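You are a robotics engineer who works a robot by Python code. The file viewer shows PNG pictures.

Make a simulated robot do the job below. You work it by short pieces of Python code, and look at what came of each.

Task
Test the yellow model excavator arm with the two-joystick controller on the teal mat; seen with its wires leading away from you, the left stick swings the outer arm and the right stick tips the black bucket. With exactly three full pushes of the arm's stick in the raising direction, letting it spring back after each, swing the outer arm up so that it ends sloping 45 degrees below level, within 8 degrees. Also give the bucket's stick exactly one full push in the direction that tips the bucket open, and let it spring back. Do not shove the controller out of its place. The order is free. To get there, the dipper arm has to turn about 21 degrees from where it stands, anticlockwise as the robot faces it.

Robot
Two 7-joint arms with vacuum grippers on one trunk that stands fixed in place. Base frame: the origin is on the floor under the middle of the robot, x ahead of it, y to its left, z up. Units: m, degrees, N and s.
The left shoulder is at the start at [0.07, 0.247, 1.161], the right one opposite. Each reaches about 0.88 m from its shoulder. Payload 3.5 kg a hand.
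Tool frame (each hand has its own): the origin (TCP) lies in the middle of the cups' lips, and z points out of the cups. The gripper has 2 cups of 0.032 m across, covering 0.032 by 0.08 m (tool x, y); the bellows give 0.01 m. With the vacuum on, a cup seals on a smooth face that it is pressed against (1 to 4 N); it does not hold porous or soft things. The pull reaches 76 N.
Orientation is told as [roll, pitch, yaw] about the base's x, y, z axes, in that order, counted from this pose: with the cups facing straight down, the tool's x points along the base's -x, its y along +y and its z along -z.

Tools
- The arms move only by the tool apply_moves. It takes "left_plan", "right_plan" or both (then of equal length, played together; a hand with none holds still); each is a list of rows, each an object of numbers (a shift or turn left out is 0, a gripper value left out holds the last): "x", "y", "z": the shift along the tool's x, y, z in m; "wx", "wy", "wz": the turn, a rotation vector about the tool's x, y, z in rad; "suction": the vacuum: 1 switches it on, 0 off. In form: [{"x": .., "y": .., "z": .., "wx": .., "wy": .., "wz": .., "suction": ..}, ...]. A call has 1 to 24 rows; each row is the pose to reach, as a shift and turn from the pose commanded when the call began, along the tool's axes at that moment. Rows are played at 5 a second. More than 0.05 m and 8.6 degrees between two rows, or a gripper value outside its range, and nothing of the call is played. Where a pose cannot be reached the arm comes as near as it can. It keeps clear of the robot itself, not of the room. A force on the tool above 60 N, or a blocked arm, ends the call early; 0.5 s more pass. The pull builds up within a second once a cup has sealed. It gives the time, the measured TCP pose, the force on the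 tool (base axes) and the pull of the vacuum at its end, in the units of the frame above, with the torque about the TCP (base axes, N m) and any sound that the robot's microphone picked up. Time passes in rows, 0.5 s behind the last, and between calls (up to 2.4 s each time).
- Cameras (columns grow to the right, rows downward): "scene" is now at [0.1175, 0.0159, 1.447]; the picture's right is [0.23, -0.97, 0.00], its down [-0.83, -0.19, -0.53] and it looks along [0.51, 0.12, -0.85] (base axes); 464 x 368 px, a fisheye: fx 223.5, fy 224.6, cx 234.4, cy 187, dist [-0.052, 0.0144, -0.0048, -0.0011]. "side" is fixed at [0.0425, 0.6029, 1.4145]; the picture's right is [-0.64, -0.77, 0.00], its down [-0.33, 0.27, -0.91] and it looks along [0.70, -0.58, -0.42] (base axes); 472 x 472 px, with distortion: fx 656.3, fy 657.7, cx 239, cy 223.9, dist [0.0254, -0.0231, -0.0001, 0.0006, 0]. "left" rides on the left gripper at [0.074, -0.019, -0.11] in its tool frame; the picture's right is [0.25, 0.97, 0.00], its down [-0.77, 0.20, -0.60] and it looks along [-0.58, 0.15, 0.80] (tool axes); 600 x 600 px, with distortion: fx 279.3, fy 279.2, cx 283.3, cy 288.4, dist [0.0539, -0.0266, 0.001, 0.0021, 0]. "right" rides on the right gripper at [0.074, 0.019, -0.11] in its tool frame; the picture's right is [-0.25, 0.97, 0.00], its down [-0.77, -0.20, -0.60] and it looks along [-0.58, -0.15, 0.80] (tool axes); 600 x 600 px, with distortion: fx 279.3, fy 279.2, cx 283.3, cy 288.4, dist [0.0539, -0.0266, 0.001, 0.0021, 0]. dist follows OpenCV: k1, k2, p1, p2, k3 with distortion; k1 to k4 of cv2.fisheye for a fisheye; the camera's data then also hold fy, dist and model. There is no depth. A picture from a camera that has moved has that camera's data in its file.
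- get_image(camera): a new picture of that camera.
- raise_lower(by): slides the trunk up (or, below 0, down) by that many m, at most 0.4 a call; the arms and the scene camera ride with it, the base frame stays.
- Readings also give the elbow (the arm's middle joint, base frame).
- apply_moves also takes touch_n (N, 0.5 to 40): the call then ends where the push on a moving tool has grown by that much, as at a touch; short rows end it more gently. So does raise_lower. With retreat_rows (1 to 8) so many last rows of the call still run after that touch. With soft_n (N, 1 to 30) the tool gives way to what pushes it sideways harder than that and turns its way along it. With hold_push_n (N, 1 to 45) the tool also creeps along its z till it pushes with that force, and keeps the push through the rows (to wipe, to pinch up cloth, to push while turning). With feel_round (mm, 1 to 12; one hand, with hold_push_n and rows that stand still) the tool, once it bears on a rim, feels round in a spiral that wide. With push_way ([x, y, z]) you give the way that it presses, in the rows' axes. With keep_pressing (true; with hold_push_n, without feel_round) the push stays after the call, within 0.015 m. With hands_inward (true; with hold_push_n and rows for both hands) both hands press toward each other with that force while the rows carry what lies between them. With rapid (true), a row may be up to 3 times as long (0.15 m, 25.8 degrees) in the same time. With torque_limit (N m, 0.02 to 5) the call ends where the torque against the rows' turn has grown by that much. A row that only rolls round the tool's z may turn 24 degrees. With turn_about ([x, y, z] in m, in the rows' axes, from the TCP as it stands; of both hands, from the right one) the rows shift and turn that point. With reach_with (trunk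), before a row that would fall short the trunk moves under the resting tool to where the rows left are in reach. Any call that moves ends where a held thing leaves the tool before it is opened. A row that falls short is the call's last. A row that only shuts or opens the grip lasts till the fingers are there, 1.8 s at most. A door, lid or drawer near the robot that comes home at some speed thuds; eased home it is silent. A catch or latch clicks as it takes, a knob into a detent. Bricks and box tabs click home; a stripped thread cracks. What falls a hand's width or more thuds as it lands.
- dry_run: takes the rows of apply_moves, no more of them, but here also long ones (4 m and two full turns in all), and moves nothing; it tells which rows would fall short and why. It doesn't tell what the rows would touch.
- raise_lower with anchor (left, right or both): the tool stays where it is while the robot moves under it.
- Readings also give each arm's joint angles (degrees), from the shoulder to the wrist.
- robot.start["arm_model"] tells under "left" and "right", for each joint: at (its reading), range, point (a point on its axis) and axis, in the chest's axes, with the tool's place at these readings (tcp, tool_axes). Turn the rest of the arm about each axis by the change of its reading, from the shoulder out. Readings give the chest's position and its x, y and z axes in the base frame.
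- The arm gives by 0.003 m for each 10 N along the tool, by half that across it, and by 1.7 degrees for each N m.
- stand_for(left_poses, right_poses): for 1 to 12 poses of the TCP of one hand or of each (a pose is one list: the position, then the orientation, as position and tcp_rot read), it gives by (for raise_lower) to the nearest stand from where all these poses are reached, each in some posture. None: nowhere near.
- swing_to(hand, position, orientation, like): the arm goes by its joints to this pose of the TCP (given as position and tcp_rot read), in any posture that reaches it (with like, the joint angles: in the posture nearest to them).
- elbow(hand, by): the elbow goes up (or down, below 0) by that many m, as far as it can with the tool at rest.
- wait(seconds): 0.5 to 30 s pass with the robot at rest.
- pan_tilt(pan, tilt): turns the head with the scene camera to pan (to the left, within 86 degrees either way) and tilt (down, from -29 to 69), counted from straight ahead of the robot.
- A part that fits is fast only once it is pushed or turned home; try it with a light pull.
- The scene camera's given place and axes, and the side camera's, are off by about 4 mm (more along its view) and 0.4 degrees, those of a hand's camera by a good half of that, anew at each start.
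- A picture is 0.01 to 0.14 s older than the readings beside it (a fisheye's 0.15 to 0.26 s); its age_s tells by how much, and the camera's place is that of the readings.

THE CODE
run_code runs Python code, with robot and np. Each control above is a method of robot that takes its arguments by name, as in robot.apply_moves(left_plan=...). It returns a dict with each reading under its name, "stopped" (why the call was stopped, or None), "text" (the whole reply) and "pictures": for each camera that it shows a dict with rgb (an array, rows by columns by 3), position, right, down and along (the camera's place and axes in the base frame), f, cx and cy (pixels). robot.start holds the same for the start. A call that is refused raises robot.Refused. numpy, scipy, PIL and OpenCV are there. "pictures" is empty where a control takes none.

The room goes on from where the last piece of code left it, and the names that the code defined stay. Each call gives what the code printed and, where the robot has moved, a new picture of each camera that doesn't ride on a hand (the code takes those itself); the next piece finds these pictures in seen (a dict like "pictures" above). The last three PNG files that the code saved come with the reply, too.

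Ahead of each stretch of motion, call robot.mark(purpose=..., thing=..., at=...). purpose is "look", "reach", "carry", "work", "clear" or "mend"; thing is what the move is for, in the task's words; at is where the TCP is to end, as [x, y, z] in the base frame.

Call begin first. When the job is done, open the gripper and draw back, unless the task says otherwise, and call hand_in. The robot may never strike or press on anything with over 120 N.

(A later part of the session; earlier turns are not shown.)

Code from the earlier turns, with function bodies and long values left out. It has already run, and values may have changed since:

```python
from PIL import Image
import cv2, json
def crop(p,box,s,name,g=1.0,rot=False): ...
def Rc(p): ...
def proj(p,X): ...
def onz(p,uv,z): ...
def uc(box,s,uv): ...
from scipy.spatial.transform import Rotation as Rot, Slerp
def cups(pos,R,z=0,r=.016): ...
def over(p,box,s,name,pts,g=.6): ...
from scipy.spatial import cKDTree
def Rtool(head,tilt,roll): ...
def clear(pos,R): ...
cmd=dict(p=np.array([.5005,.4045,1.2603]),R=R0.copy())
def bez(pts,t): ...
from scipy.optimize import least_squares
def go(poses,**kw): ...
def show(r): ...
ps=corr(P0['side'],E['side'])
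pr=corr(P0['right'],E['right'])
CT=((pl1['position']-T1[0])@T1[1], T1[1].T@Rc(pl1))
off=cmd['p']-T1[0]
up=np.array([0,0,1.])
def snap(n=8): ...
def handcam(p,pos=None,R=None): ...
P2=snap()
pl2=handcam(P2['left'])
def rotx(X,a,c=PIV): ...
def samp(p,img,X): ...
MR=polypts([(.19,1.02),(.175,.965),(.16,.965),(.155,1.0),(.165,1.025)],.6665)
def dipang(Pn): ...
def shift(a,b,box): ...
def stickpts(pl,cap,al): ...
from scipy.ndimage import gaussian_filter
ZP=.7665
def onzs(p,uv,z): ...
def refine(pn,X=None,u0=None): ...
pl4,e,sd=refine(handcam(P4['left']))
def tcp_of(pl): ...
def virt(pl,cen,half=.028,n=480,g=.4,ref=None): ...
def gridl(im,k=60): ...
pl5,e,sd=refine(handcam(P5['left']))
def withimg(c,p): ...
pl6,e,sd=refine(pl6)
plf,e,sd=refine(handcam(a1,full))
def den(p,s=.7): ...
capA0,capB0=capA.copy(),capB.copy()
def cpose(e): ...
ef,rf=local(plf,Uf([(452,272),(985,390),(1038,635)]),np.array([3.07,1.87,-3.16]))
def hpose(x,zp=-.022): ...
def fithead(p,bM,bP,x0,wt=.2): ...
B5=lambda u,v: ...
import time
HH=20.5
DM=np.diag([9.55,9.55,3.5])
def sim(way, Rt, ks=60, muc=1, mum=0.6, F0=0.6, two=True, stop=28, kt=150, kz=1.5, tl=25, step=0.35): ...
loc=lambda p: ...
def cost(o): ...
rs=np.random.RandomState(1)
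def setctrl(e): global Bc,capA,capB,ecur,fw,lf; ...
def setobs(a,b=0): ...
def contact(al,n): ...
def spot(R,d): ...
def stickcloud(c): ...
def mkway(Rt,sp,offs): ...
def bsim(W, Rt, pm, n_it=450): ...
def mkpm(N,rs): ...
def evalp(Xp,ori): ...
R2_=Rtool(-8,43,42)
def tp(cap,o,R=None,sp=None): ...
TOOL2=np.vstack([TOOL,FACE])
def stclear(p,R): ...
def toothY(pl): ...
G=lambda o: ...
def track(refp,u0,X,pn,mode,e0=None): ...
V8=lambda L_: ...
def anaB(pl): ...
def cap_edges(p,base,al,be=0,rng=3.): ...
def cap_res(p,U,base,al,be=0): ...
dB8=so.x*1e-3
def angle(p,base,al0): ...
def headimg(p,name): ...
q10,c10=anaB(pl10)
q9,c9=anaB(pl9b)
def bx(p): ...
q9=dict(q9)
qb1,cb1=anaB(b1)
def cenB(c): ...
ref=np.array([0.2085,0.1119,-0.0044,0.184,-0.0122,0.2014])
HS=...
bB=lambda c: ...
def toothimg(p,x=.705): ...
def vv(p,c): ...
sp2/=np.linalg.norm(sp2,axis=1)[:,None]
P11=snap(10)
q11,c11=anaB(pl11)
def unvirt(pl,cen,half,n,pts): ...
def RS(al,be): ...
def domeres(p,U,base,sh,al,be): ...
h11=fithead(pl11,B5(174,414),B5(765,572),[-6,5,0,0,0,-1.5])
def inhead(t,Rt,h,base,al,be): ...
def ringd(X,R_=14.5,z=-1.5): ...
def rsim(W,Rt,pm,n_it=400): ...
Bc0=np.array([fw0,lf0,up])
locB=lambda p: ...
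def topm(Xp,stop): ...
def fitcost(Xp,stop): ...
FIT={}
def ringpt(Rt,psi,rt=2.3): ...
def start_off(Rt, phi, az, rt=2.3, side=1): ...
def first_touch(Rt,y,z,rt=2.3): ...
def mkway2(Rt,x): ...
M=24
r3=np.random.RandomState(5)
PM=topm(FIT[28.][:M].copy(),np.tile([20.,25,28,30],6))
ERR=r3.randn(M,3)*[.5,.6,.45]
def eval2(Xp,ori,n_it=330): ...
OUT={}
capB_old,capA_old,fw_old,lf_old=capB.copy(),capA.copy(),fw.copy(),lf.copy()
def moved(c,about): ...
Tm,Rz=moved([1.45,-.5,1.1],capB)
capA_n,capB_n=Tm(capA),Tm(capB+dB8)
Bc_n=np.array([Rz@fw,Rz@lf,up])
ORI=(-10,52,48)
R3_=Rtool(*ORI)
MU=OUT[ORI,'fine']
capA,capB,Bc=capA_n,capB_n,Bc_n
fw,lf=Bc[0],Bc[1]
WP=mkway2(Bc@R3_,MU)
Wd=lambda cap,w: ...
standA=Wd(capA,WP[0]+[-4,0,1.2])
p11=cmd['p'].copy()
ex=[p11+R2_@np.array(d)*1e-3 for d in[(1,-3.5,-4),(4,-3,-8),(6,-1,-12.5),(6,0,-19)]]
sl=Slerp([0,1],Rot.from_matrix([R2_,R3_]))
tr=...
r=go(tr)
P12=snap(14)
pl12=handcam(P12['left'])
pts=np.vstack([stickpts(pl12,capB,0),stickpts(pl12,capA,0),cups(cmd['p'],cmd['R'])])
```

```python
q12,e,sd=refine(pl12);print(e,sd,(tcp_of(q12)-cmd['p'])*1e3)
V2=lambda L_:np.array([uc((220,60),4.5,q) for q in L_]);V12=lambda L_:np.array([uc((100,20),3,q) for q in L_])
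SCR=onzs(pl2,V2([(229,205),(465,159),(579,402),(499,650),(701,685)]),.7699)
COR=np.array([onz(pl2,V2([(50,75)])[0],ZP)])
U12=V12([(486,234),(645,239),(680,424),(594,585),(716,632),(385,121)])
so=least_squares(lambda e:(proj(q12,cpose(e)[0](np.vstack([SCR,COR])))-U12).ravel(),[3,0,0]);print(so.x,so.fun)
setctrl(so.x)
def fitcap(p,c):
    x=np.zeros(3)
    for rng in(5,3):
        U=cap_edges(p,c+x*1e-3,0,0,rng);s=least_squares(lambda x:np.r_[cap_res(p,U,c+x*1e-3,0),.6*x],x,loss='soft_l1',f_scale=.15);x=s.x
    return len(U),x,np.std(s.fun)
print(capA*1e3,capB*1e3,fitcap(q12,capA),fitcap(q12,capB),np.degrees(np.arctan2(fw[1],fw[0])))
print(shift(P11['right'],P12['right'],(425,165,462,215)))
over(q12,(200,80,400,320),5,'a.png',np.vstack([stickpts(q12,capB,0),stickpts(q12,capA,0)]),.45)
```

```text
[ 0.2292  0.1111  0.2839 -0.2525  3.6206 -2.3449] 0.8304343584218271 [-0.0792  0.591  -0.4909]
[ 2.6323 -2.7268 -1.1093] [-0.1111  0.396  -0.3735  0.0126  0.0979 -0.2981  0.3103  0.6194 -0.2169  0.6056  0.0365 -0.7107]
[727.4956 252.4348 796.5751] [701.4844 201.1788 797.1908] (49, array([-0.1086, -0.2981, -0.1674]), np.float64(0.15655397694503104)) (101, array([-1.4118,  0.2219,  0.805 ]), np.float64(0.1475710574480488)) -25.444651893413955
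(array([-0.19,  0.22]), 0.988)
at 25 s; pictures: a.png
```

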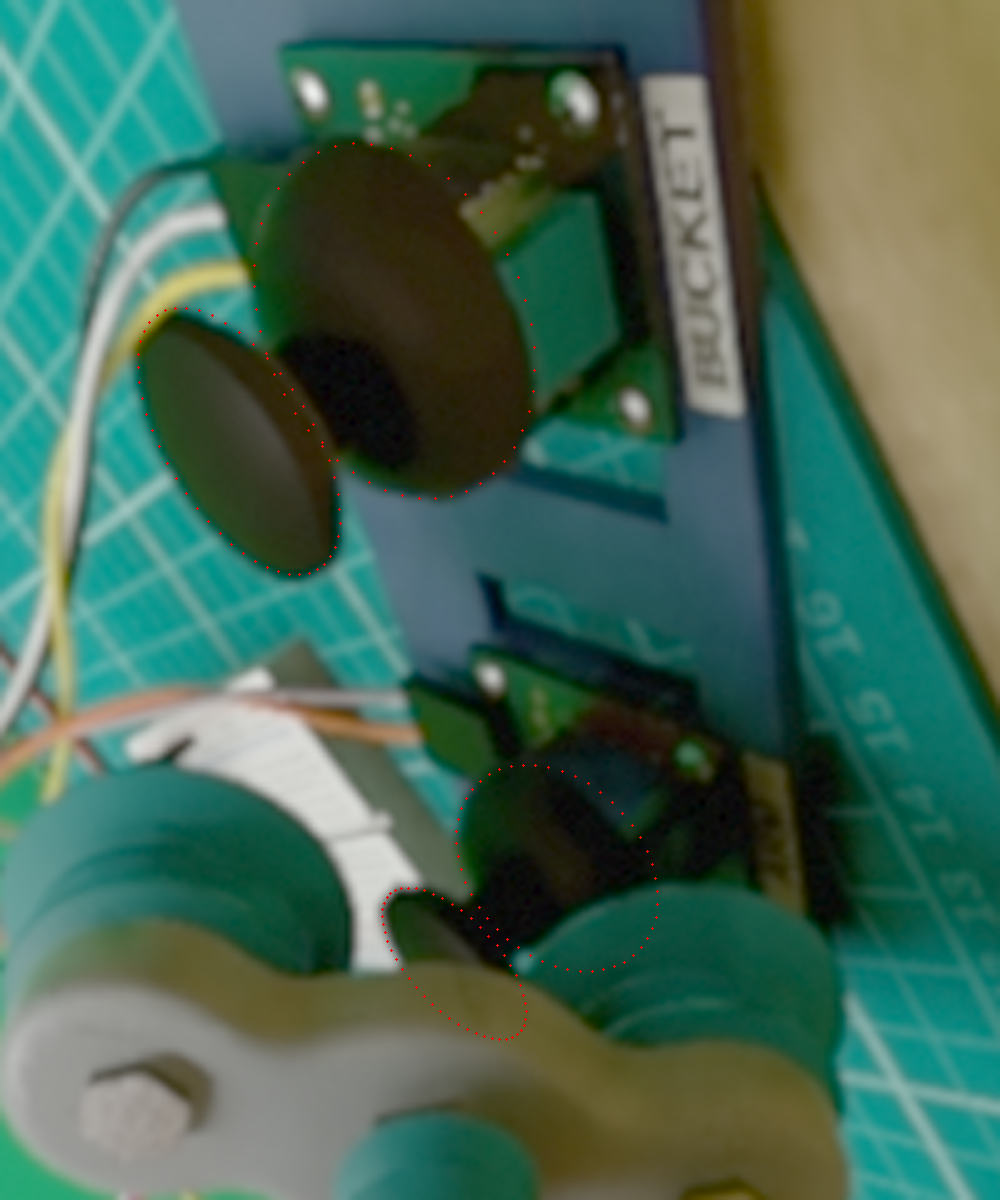

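```python
capA=capA+np.array([-.0001,-.0003,-.00015])
WP=mkway2(Bc@R3_,MU);print(WP)
BACK=[WP[2]+[1,0,3.],WP[0]+[-2,0,2.]]
Wfull=np.vstack([WP,BACK])
o=rsim(Wfull[None]+ERR[:,None,:],Bc@R3_,PM,500);print(o.mean(0).round(1));print(o[:,-1,5].round(1),o[:,-1,6].round(1))
bias=cmd['p']-tcp_of(q12)
lag=np.array([0,.4,.7,.8,.8,0,0])
def pushpath(cap,W=None,bias=bias):
    W=Wfull if W is None else W
    return [(Wd(cap,w+[l,0,0])+bias*.7,R3_) for w,l in zip(W,lag)]
pp=pushpath(capA);print([min(clear(*q).values()) for q in pp],stclear(*pp[0]))
assert np.median(np.abs(o[:,-1,5]))<1
robot.mark(purpose='work',thing="the arm's stick: full push in the raising direction",at=[float(v) for v in pp[4][0]])
gi=lambda c:robot.get_image(camera=c)['pictures'][c]
ra=go(pp[:5])
r1=gi('right');l1=gi('left');r2_=gi('right');l2=gi('left');r3_=gi('right')
def dif(a,b): return float(np.abs(gaussian_filter(a['rgb'][150:235,385:470].mean(2)/a['rgb'].mean()-b['rgb'][150:235,385:470].mean(2)/b['rgb'].mean(),1)).max())
s23=shift(r2_,r3_,(395,170,460,220))[0];moving=np.linalg.norm(s23)>.5
if moving: rb=go(pp[5:]);print('still moving: let go')
show(ra);print(shift(r1,r2_,(395,170,460,220)),s23)
P13=snap(3);print(dipang(P13),shift(r3_,P13['right'],(395,170,460,220)))
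pl13=handcam(l2 if moving else P13['left'],pp[4][0])
Image.fromarray(np.hstack([gridl(virt(den(p,.45),capA-.012*up,.028,n=720,g=.38)) for p in(q12,pl13)])).save('a.png')
crop(P13['scene'],(170,60,300,180),7,'b.png',.6)
over(pl13,(200,80,420,360),4.4,'c.png',np.vstack([stickpts(pl13,capB,0),stickpts(pl13,capA,25)]),.45)
```

```text
[[ -4.4433 -12.6126   5.1085]
 [  2.5893 -12.5734   7.3721]
 [  7.622  -12.5341   4.6528]
 [ 12.6546 -12.4949   2.6564]
 [ 17.6873 -12.4557   1.3372]]
[[  4.2   0.8  -1.4  -0.   -0.1   0.    0.    0.2   0.1  -0.1  -7.5   0.    4.2]
 [  9.4   1.1  -1.9  -3.3  -3.6   0.1   0.1   0.6   0.4  -1.4  -7.4   0.    9.4]
 [ 17.1   1.5  -2.2  -5.8  -6.1   0.2   0.1   0.8   0.5  -2.1  -7.5   0.   17.1]
 [ 24.3   2.1  -4.3  -7.   -7.6   0.5   0.2   1.    0.5  -2.3  -7.5   0.   24.3]
 [  8.8   1.9  -2.2  -0.1  -0.7   0.9   0.2   0.4   0.2  -0.4  -5.2   0.   24.3]
 [ -0.    0.    0.   -0.    0.    0.9   0.2   0.    0.    0.  -15.    0.   24.3]]
[-0.   2.1  1.8  1.3 -0.  -0.   0.   0.   0.5 -0.   0.  -0.   4.4  0.1  6.6  0.  -0.   3.8 -0.  -0.  -0.   0.   0.  -0. ] [ 0.   0.4  0.4  0.2 -0.   0.   0.  -0.   0.1 -0.   0.   0.   1.2  0.   1.1 -0.   0.   1.4  0.   0.  -0.  -0.   0.2  0. ]
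[0.022, 0.024, 0.026, 0.028, 0.031, 0.026, 0.022] [0.0019, 0.015]
still moving: let go
{'stopped': None, 'clock': 26.2, 'left_position': [0.7382, 0.2323, 0.798], 'left_tcp_rot': [-43.2, -31.9, 50.7], 'left_force': [0.0, -0.6, 1.8], 'left_torque': [0.03, 0.04, -0.01], 'chest position': [-0.0013, -0.0005, 1.1612]} cmd [0.7162 0.2431 0.8039] [-43.5668 -31.822   50.9985]
(array([-3.02,  0.92]), 0.98) [-2.34  1.08]
{'side': (27.0, 0.974), 'scene': (27.8, 0.792), 'right': (28.8, 0.951)} (array([-3.3 ,  4.95]), 0.937)
at 28 s; pictures: scene, side, a.png, b.png, c.png
```

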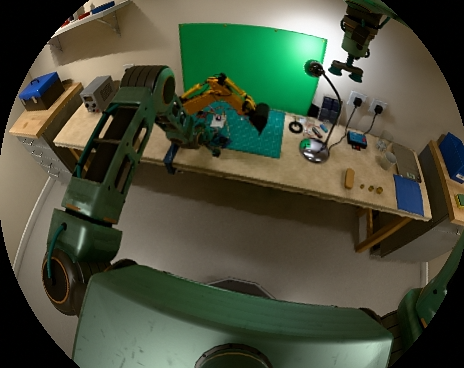

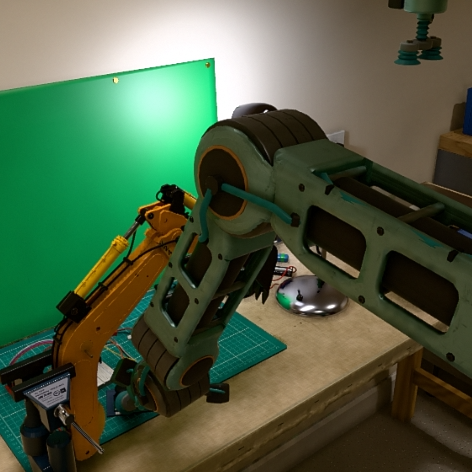

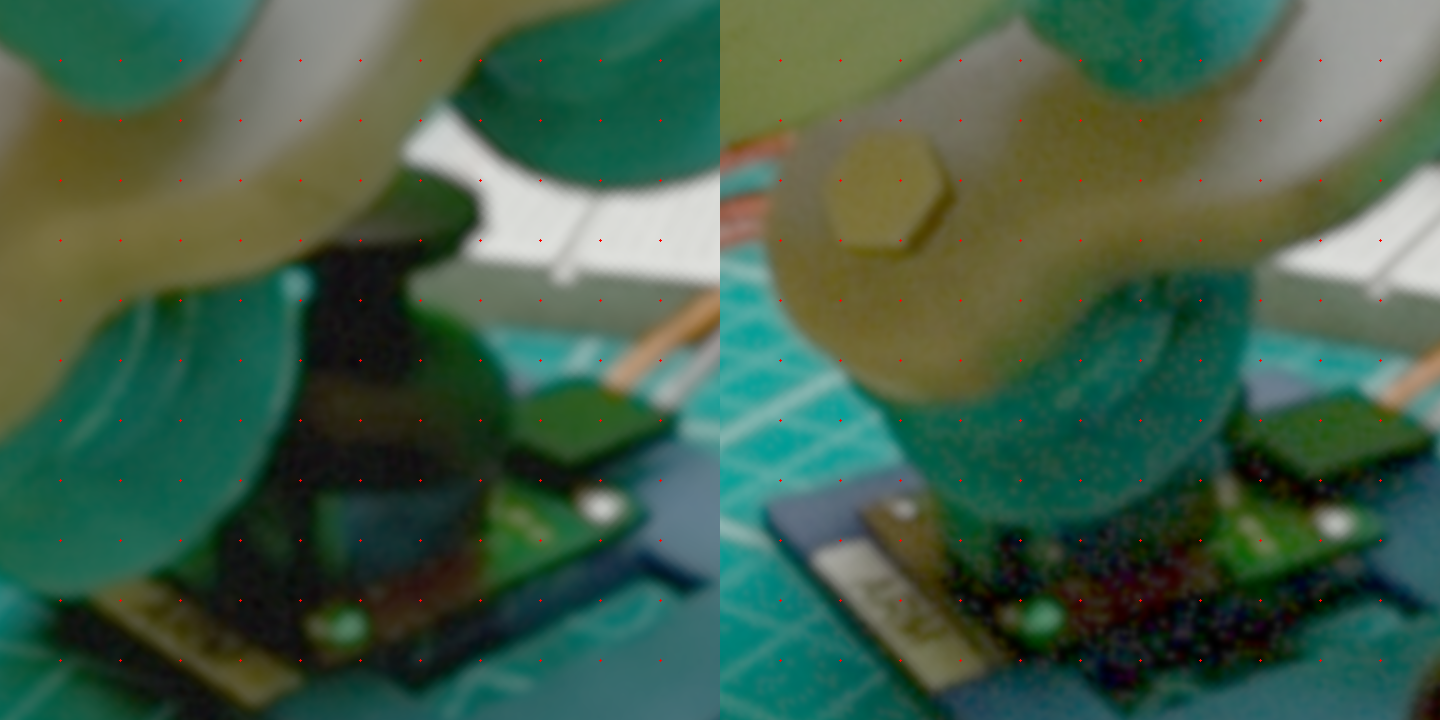

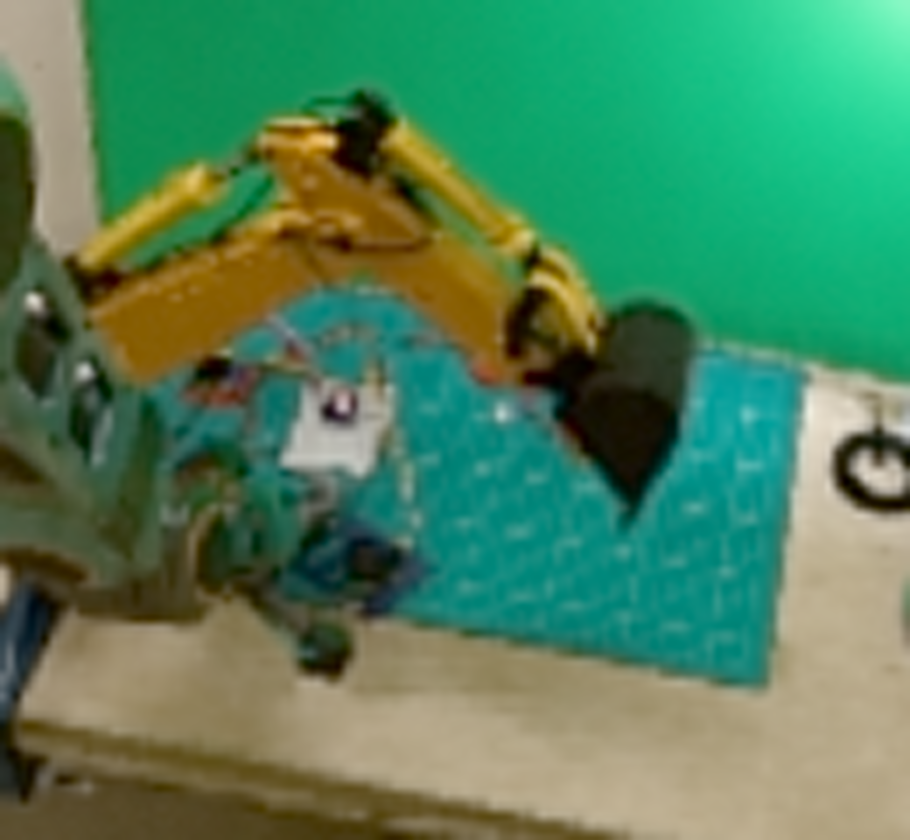

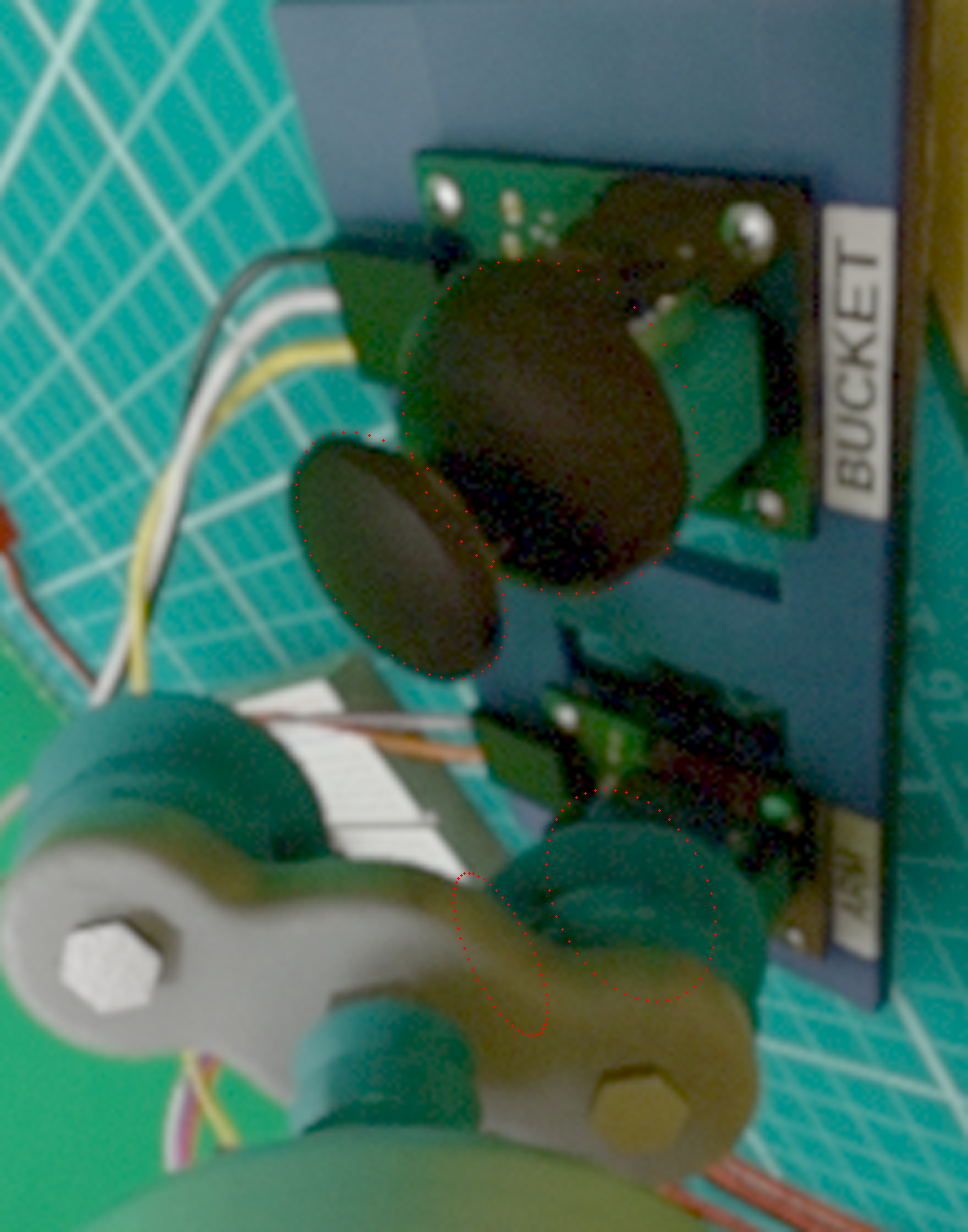

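```python
print(ra['clock'],rb['clock'],[p['age_s'] for p in(r1,l1,r2_,l2,r3_)])
def rang(p):
    a0=samp(pr,P2['right']['rgb'],MR);A=np.arange(0,35,.1);sc=[np.corrcoef(a0,samp(pr,p['rgb'].astype(float),rotx(MR,a)))[0,1] for a in A];return round(A[np.argmax(sc)],1),round(max(sc),3)
print([rang(p) for p in(P12['right'],r1,r2_,r3_,P13['right'])])
P13=snap(14);q13=handcam(P13['left']);print(dipang(P13))
lf13=dict(pl13);lf13['rgb']=(l1['rgb'].astype(float)+l2['rgb'])/2
print(shift(l1,l2,(212,285,242,318)),shift(l1,l2,(290,110,400,150)))
headimg(lf13,'a.png')
crop(den(lf13,.5),(290,215,410,325),9,'b.png',.38)
crop(q13,(100,20,480,380),3,'c.png',.5)
```

```text
26.2 28.0 [0.03, 0.031, 0.047, 0.048, 0.031]
[(np.float64(5.4), np.float64(0.987)), (np.float64(14.5), np.float64(0.962)), (np.float64(18.6), np.float64(0.957)), (np.float64(22.9), np.float64(0.958)), (np.float64(28.8), np.float64(0.951))]
{'side': (27.0, 0.974), 'scene': (27.8, 0.792), 'right': (28.8, 0.951)}
(array([ 0.01, -0.42]), 0.998) (array([0.42, 0.12]), 0.996)
at 28 s; pictures: a.png, b.png, c.png
```

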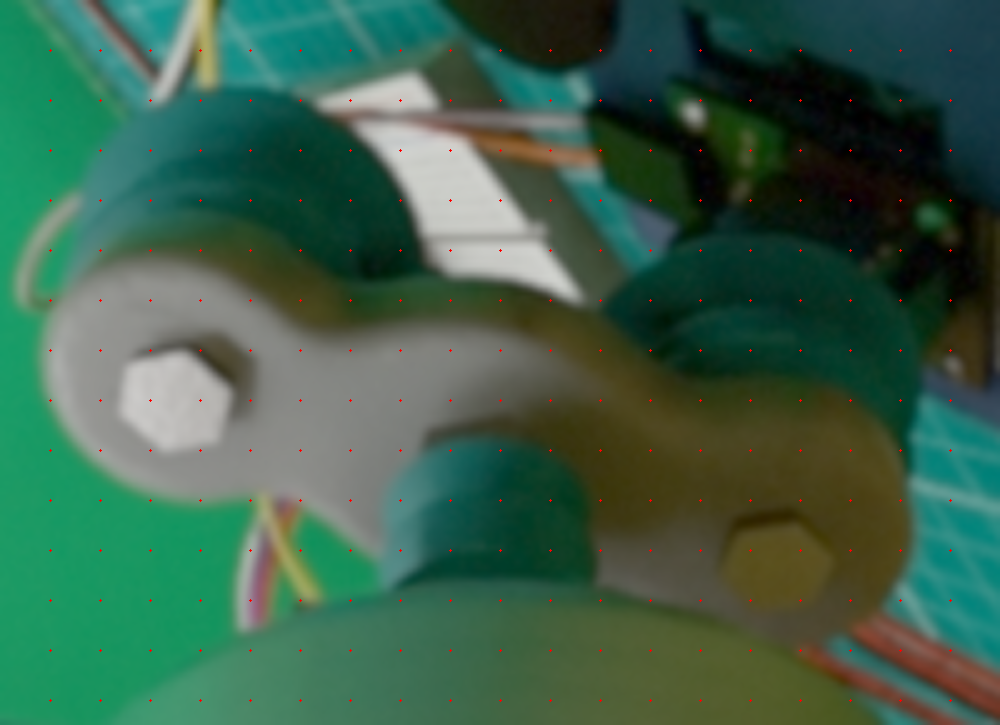

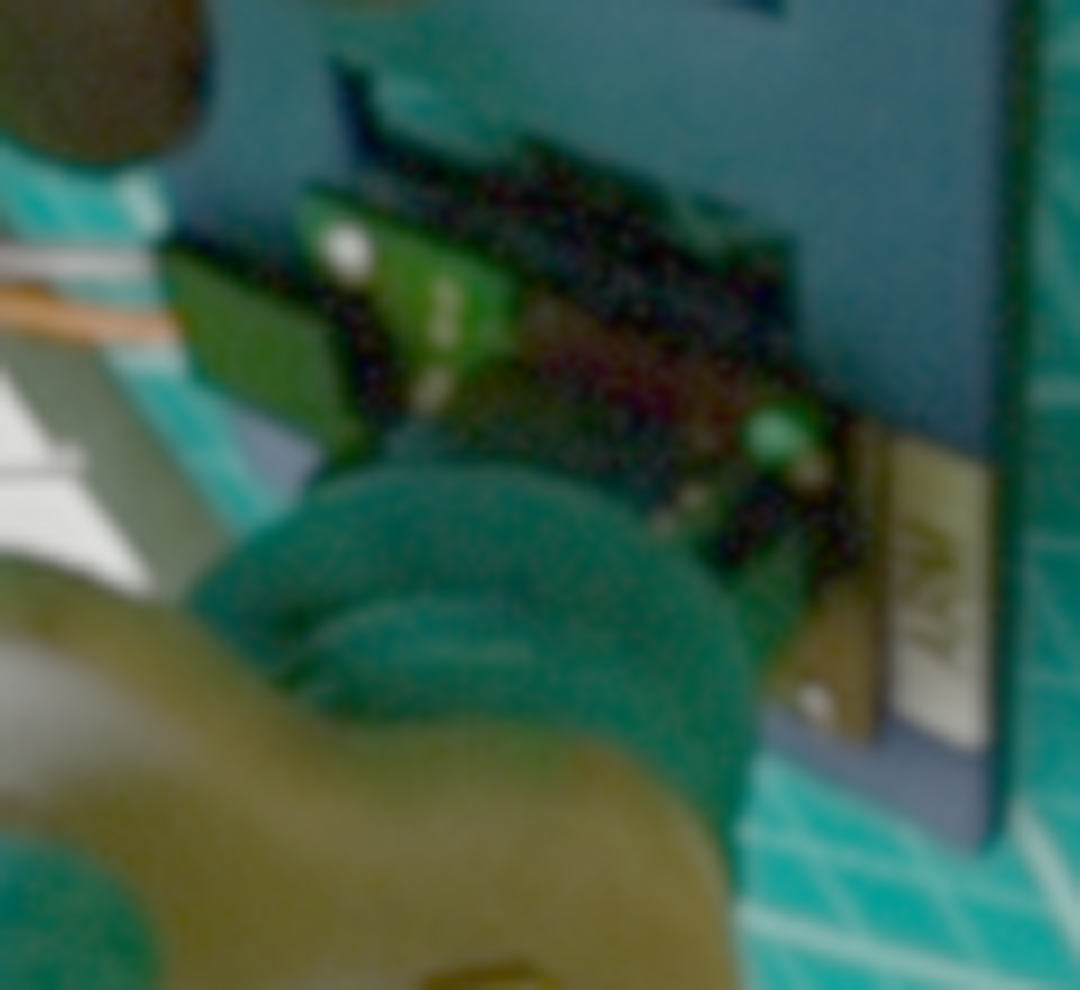

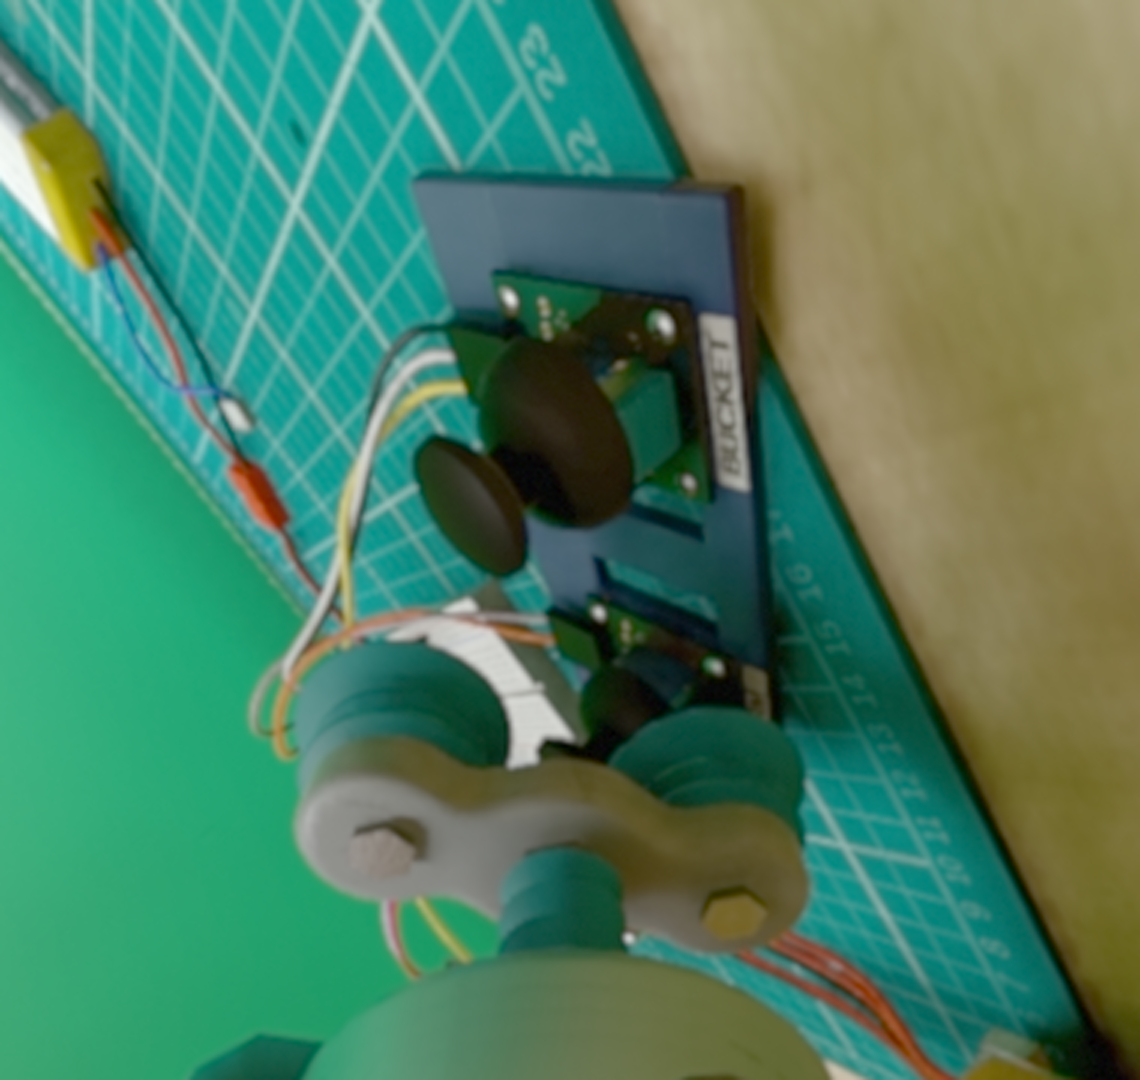

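```python
h13=fithead(lf13,B5(176,401),B5(778,566),[-5,-7,0,0,0,-3]);print(h13)
V13=lambda L_:np.array([uc((200,80),4.4,q) for q in L_])
def cfit(p,U,e0,idx=slice(0,5)):
    X=np.vstack([SCR,COR])[idx]
    s=least_squares(lambda e:np.r_[(proj(p,cpose(e[:3])[0](X)+up*e[3]*1e-3)-U).ravel()],np.r_[e0,0]);return s.x,s.fun.round(1)
e13,f_=cfit(lf13,V13([(445,198),(749,231),(768,504),(566,714),(780,810)]),ecur);print(e13,f_,ecur)
e13r,f_=cfit(q13,V12([(509,299),(662,326),(687,483),(598,612),(713,666),(414,181)]),ecur,slice(0,6));print(e13r,f_)
e12r,f_=cfit(pl12,U12,ecur,slice(0,6));print(e12r,f_)
base=cpose(e13[:3])[0](capA0)+up*e13[3]*1e-3+np.array([-.0001,-.0003,-.00015])
for be in(-3,0,3):
  for al in(14,18,20,22,24,26,28,30):
    Xc,Xd,Xn=inhead(tcp_of(lf13),R3_,h13[0]-ref,base,al,be)
    d=np.hypot(np.hypot(Xc[:,0],Xc[:,1])-13.7,Xc[:,2]+2.3);k=np.argmin(d)
    print(be,al,'gap cap',round(d.min()-2.3,1),'at',(sp2[k]@DM).round(1),'gap dome',round(ringd(Xd,13.7,-2.3)-2.3,1))
```

```text
(array([-5.7728, -8.0549,  1.0209,  0.6489, -0.3248, -2.5976]), np.float64(0.5784554721010878))
[ 4.3589 -1.6038 -1.5358 -0.7354] [ 0.2 -0.1 -0.2 -0.3  0.2  0.4  0.   0.3 -0.2 -0.4] [ 2.6323 -2.7268 -1.1093]
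[ 6.2272  0.9695 -3.9345 -0.0414] [ 0.1  0.1 -0.2  0.   0.3  0.   0.1  0.1 -0.2 -0.3 -0.1 -0.1]
[ 3.2494 -3.0026 -1.3586  0.0506] [ 0.   0.5 -0.4  0.2  0.1 -0.4  0.5  0.2 -0.2  0.1  0.2 -0.6]
-3 14 gap cap -2.2 at [-2.  -2.3  3.3] gap dome -1.7
-3 18 gap cap -2.2 at [-5.5 -7.1 -1.2] gap dome -1.5
-3 20 gap cap -2.3 at [-4.1 -1.2  3.1] gap dome -1.4
-3 22 gap cap -2.2 at [-6.6 -6.4 -1. ] gap dome -1.3
-3 24 gap cap -2.2 at [-5.6 -0.6  2.8] gap dome -1.1
-3 26 gap cap -2.3 at [-6.4 -0.4  2.6] gap dome -1.0
-3 28 gap cap -2.2 at [-7.1  0.1  2.3] gap dome -0.9
-3 30 gap cap -2.2 at [-7.8 -0.   2. ] gap dome -0.8
0 14 gap cap -2.2 at [-2.3 -3.4  3.2] gap dome -1.4
0 18 gap cap -2.2 at [-5.5 -7.5 -0.8] gap dome -1.2
0 20 gap cap -2.2 at [-6.  -7.1 -0.8] gap dome -1.1
0 22 gap cap -2.3 at [-6.6 -6.7 -0.7] gap dome -1.0
0 24 gap cap -2.2 at [-6.2 -1.6  2.6] gap dome -0.9
0 26 gap cap -2.1 at [-7.6 -5.7 -0.5] gap dome -0.8
0 28 gap cap -2.2 at [-7.6 -1.2  2.1] gap dome -0.6
0 30 gap cap -2.2 at [-8.7 -3.8  0.1] gap dome -0.5
3 14 gap cap -2.2 at [-3.  -4.4  2.9] gap dome -1.1
3 18 gap cap -2.3 at [-5.5 -7.7 -0.4] gap dome -0.9
3 20 gap cap -2.2 at [-5.1 -3.3  2.7] gap dome -0.8
3 22 gap cap -2.2 at [-6.8 -6.7 -0.2] gap dome -0.7
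3 24 gap cap -2.2 at [-6.6 -3.   2.3] gap dome -0.6
3 26 gap cap -2.2 at [-7.5 -3.   1.9] gap dome -0.5
3 28 gap cap -2.3 at [-8.3 -4.1  0.9] gap dome -0.3
3 30 gap cap -2.0 at [-8.8 -3.2  0.7] gap dome -0.2
at 28 s; pictures: none, as the robot has not moved
```

```python
def RS2(al,be,B): return Rot.from_rotvec(B[1]*np.radians(al)-B[0]*np.radians(be)).as_matrix()
BcB=np.array([fw_old,lf_old,up]);bBo=lambda c:capB_old+dB8+(c[0]*fw_old+c[1]*lf_old)*1e-3
HS['P11']=h11[0];HS['P13']=h13[0];HS['P4']=np.array([-1.5,.8,0,0,-.1,.1])
STS=[('P4',pl4,capA0,3.2,0,Bc0),('P5',pl5,capA0,1.2,1,Bc0),('P6',pl6,capA0,6.8,1,Bc0),('Pf',plf,cpose(ef)[0](capA0),12.2,0,BcB),('b1',qb1,bBo(cb1),5.1,.5,BcB),('P9',q9,bBo(c9),11.9,2.5,BcB),('P10',q10,bBo(c10),14,4,BcB),('P11',q11,bBo(c11),5.8,7.4,BcB),('P13',lf13,base,22,0,Bc),('P13',lf13,base,28,0,Bc)]
def sdist(X,st_,part='cap'):
    n,p,b,al,be,B=st_;h=np.array(HS[n])-ref;Rt=Rc(p)@CT[1].T;Xw=tcp_of(p)+hpose(h)((X+[0,24,0])*1e-3)@Rt.T
    Xs=(Xw-(b-HH*1e-3*up))@RS2(al,be,B)*1e3;ab,hz=(np.array([9.55,9.55,3.5]),HH) if part=='cap' else (np.array([12.3,12.3,6.4]),5.5)
    Xs=Xs-[0,0,hz];return TREES[part].query(Xs)[0]*np.where(((Xs/ab)**2).sum(1)<1,-1,1)
TREES=dict(cap=cKDTree(sp2*[9.55,9.55,3.5]),dome=cKDTree(sp2*[12.3,12.3,6.4]))
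np.set_printoptions(precision=1,suppress=True,linewidth=220)
psi=np.arange(0,360,15)
for R_,z in((14,-2),):
    X=np.c_[R_*np.cos(np.radians(psi)),R_*np.sin(np.radians(psi)),np.full(len(psi),z)];print('    ',psi*1.)
    for s in STS: print('%4s'%s[0],sdist(X,s).clip(-9,9))
    for s in STS[-4:]: print('dome',sdist(X,s,'dome').clip(-9,9))
gx=np.arange(-20,20,.1);GX,GY=np.meshgrid(gx,gx);rows=[]
cols=[(200,200,200),(0,200,0),(0,120,0),(0,0,255),(0,200,200),(255,160,0),(255,0,0),(160,0,160),(0,0,0),(120,80,40)]
for z in(1,-1,-2.5,-4,-6,-8):
    im=np.full((400,400,3),255,np.uint8);cv2.circle(im,(200,200),160,(220,220,220),3);cv2.putText(im,'z=%g'%z,(5,20),0,.6,(0,0,0),1)
    for s,c in zip(STS,cols):
        n,p,b,al,be,B=s;h=np.array(HS[n])-ref;Rt=Rc(p)@CT[1].T;X=np.c_[GX.ravel(),GY.ravel()+24,np.full(GX.size,z)]
        Xs=(tcp_of(p)+hpose(h)(X*1e-3)@Rt.T-(b-HH*1e-3*up))@RS2(al,be,B)*1e3
        m=((((Xs-[0,0,HH])/[9.55,9.55,3.5])**2).sum(1)<1)|((((Xs-[0,0,5.5])/[12.3,12.3,6.4])**2).sum(1)<1)
        cv2.drawContours(im,cv2.findContours(m.reshape(400,400).astype(np.uint8),0,1)[0],-1,c,2)
    rows.append(im)
Image.fromarray(np.vstack([np.hstack(rows[:3]),np.hstack(rows[3:])])).save('a.png')
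```

```text
[  0.  15.  30.  45.  60.  75.  90. 105. 120. 135. 150. 165. 180. 195. 210. 225. 240. 255. 270. 285. 300. 315. 330. 345.]
  P4 [4.5 3.1 2.6 3.  4.3 6.3 8.7 9.  9.  9.  9.  9.  9.  9.  9.  9.  9.  9.  9.  9.  9.  9.  8.9 6.5]
  P5 [3.7 2.7 2.2 2.3 3.2 4.7 6.6 8.8 9.  9.  9.  9.  9.  9.  9.  9.  9.  9.  9.  9.  9.  9.  7.2 5.3]
  P6 [4.1 3.  2.4 2.3 3.  4.4 6.3 8.6 9.  9.  9.  9.  9.  9.  9.  9.  9.  9.  9.  9.  9.  9.  7.8 5.8]
  Pf [5.2 3.7 2.9 2.9 3.8 5.4 7.5 9.  9.  9.  9.  9.  9.  9.  9.  9.  9.  9.  9.  9.  9.  9.  9.  7.1]
  b1 [9.  9.  9.  9.  9.  9.  9.  9.  9.  9.  9.  9.  9.  9.  9.  9.  8.2 6.7 5.1 3.6 2.2 2.2 4.4 7.1]
  P9 [8.3 9.  9.  9.  9.  9.  9.  9.  9.  9.  9.  9.  9.  9.  9.  9.  8.7 7.3 5.6 3.9 2.2 1.4 3.2 5.8]
 P10 [7.6 9.  9.  9.  9.  9.  9.  9.  9.  9.  9.  9.  9.  9.  9.  9.  8.4 7.1 5.5 3.7 2.1 1.2 2.8 5.3]
 P11 [6.  7.1 7.9 8.3 8.4 8.4 8.2 8.1 8.  8.1 8.3 8.5 8.6 8.6 8.4 7.8 6.9 5.6 4.  2.4 1.  1.4 2.9 4.5]
 P13 [ 9.   9.   9.   9.   9.   9.   9.   9.   9.   9.   9.   8.8  6.   3.6  2.2  1.7  1.   0.2 -0.8  1.   4.4  7.9  9.   9. ]
 P13 [ 9.   9.   9.   9.   9.   9.   9.   9.   9.   9.   9.   9.   7.7  5.1  3.   1.9  1.1  0.2 -0.5  1.7  5.1  8.5  9.   9. ]
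dome [6.8 6.5 6.9 8.  9.  9.  9.  9.  9.  9.  9.  9.  9.  9.  9.  9.  9.  9.  9.  9.  9.  9.  9.  7.9]
dome [2.6 1.7 1.7 2.6 4.2 6.2 8.5 9.  9.  9.  9.  9.  9.  9.  9.  9.  9.  9.  9.  9.  9.  8.7 6.3 4.2]
dome [1.6 2.7 3.8 4.6 5.2 5.6 5.9 6.4 7.3 8.4 9.  9.  9.  9.  9.  9.  9.  9.  9.  8.8 6.7 4.5 2.5 1.3]
dome [2.2 3.4 4.6 5.6 6.2 6.5 6.8 7.1 7.7 8.6 9.  9.  9.  9.  9.  9.  9.  9.  9.  8.7 6.6 4.4 2.5 1.6]
at 28 s; pictures: a.png
```

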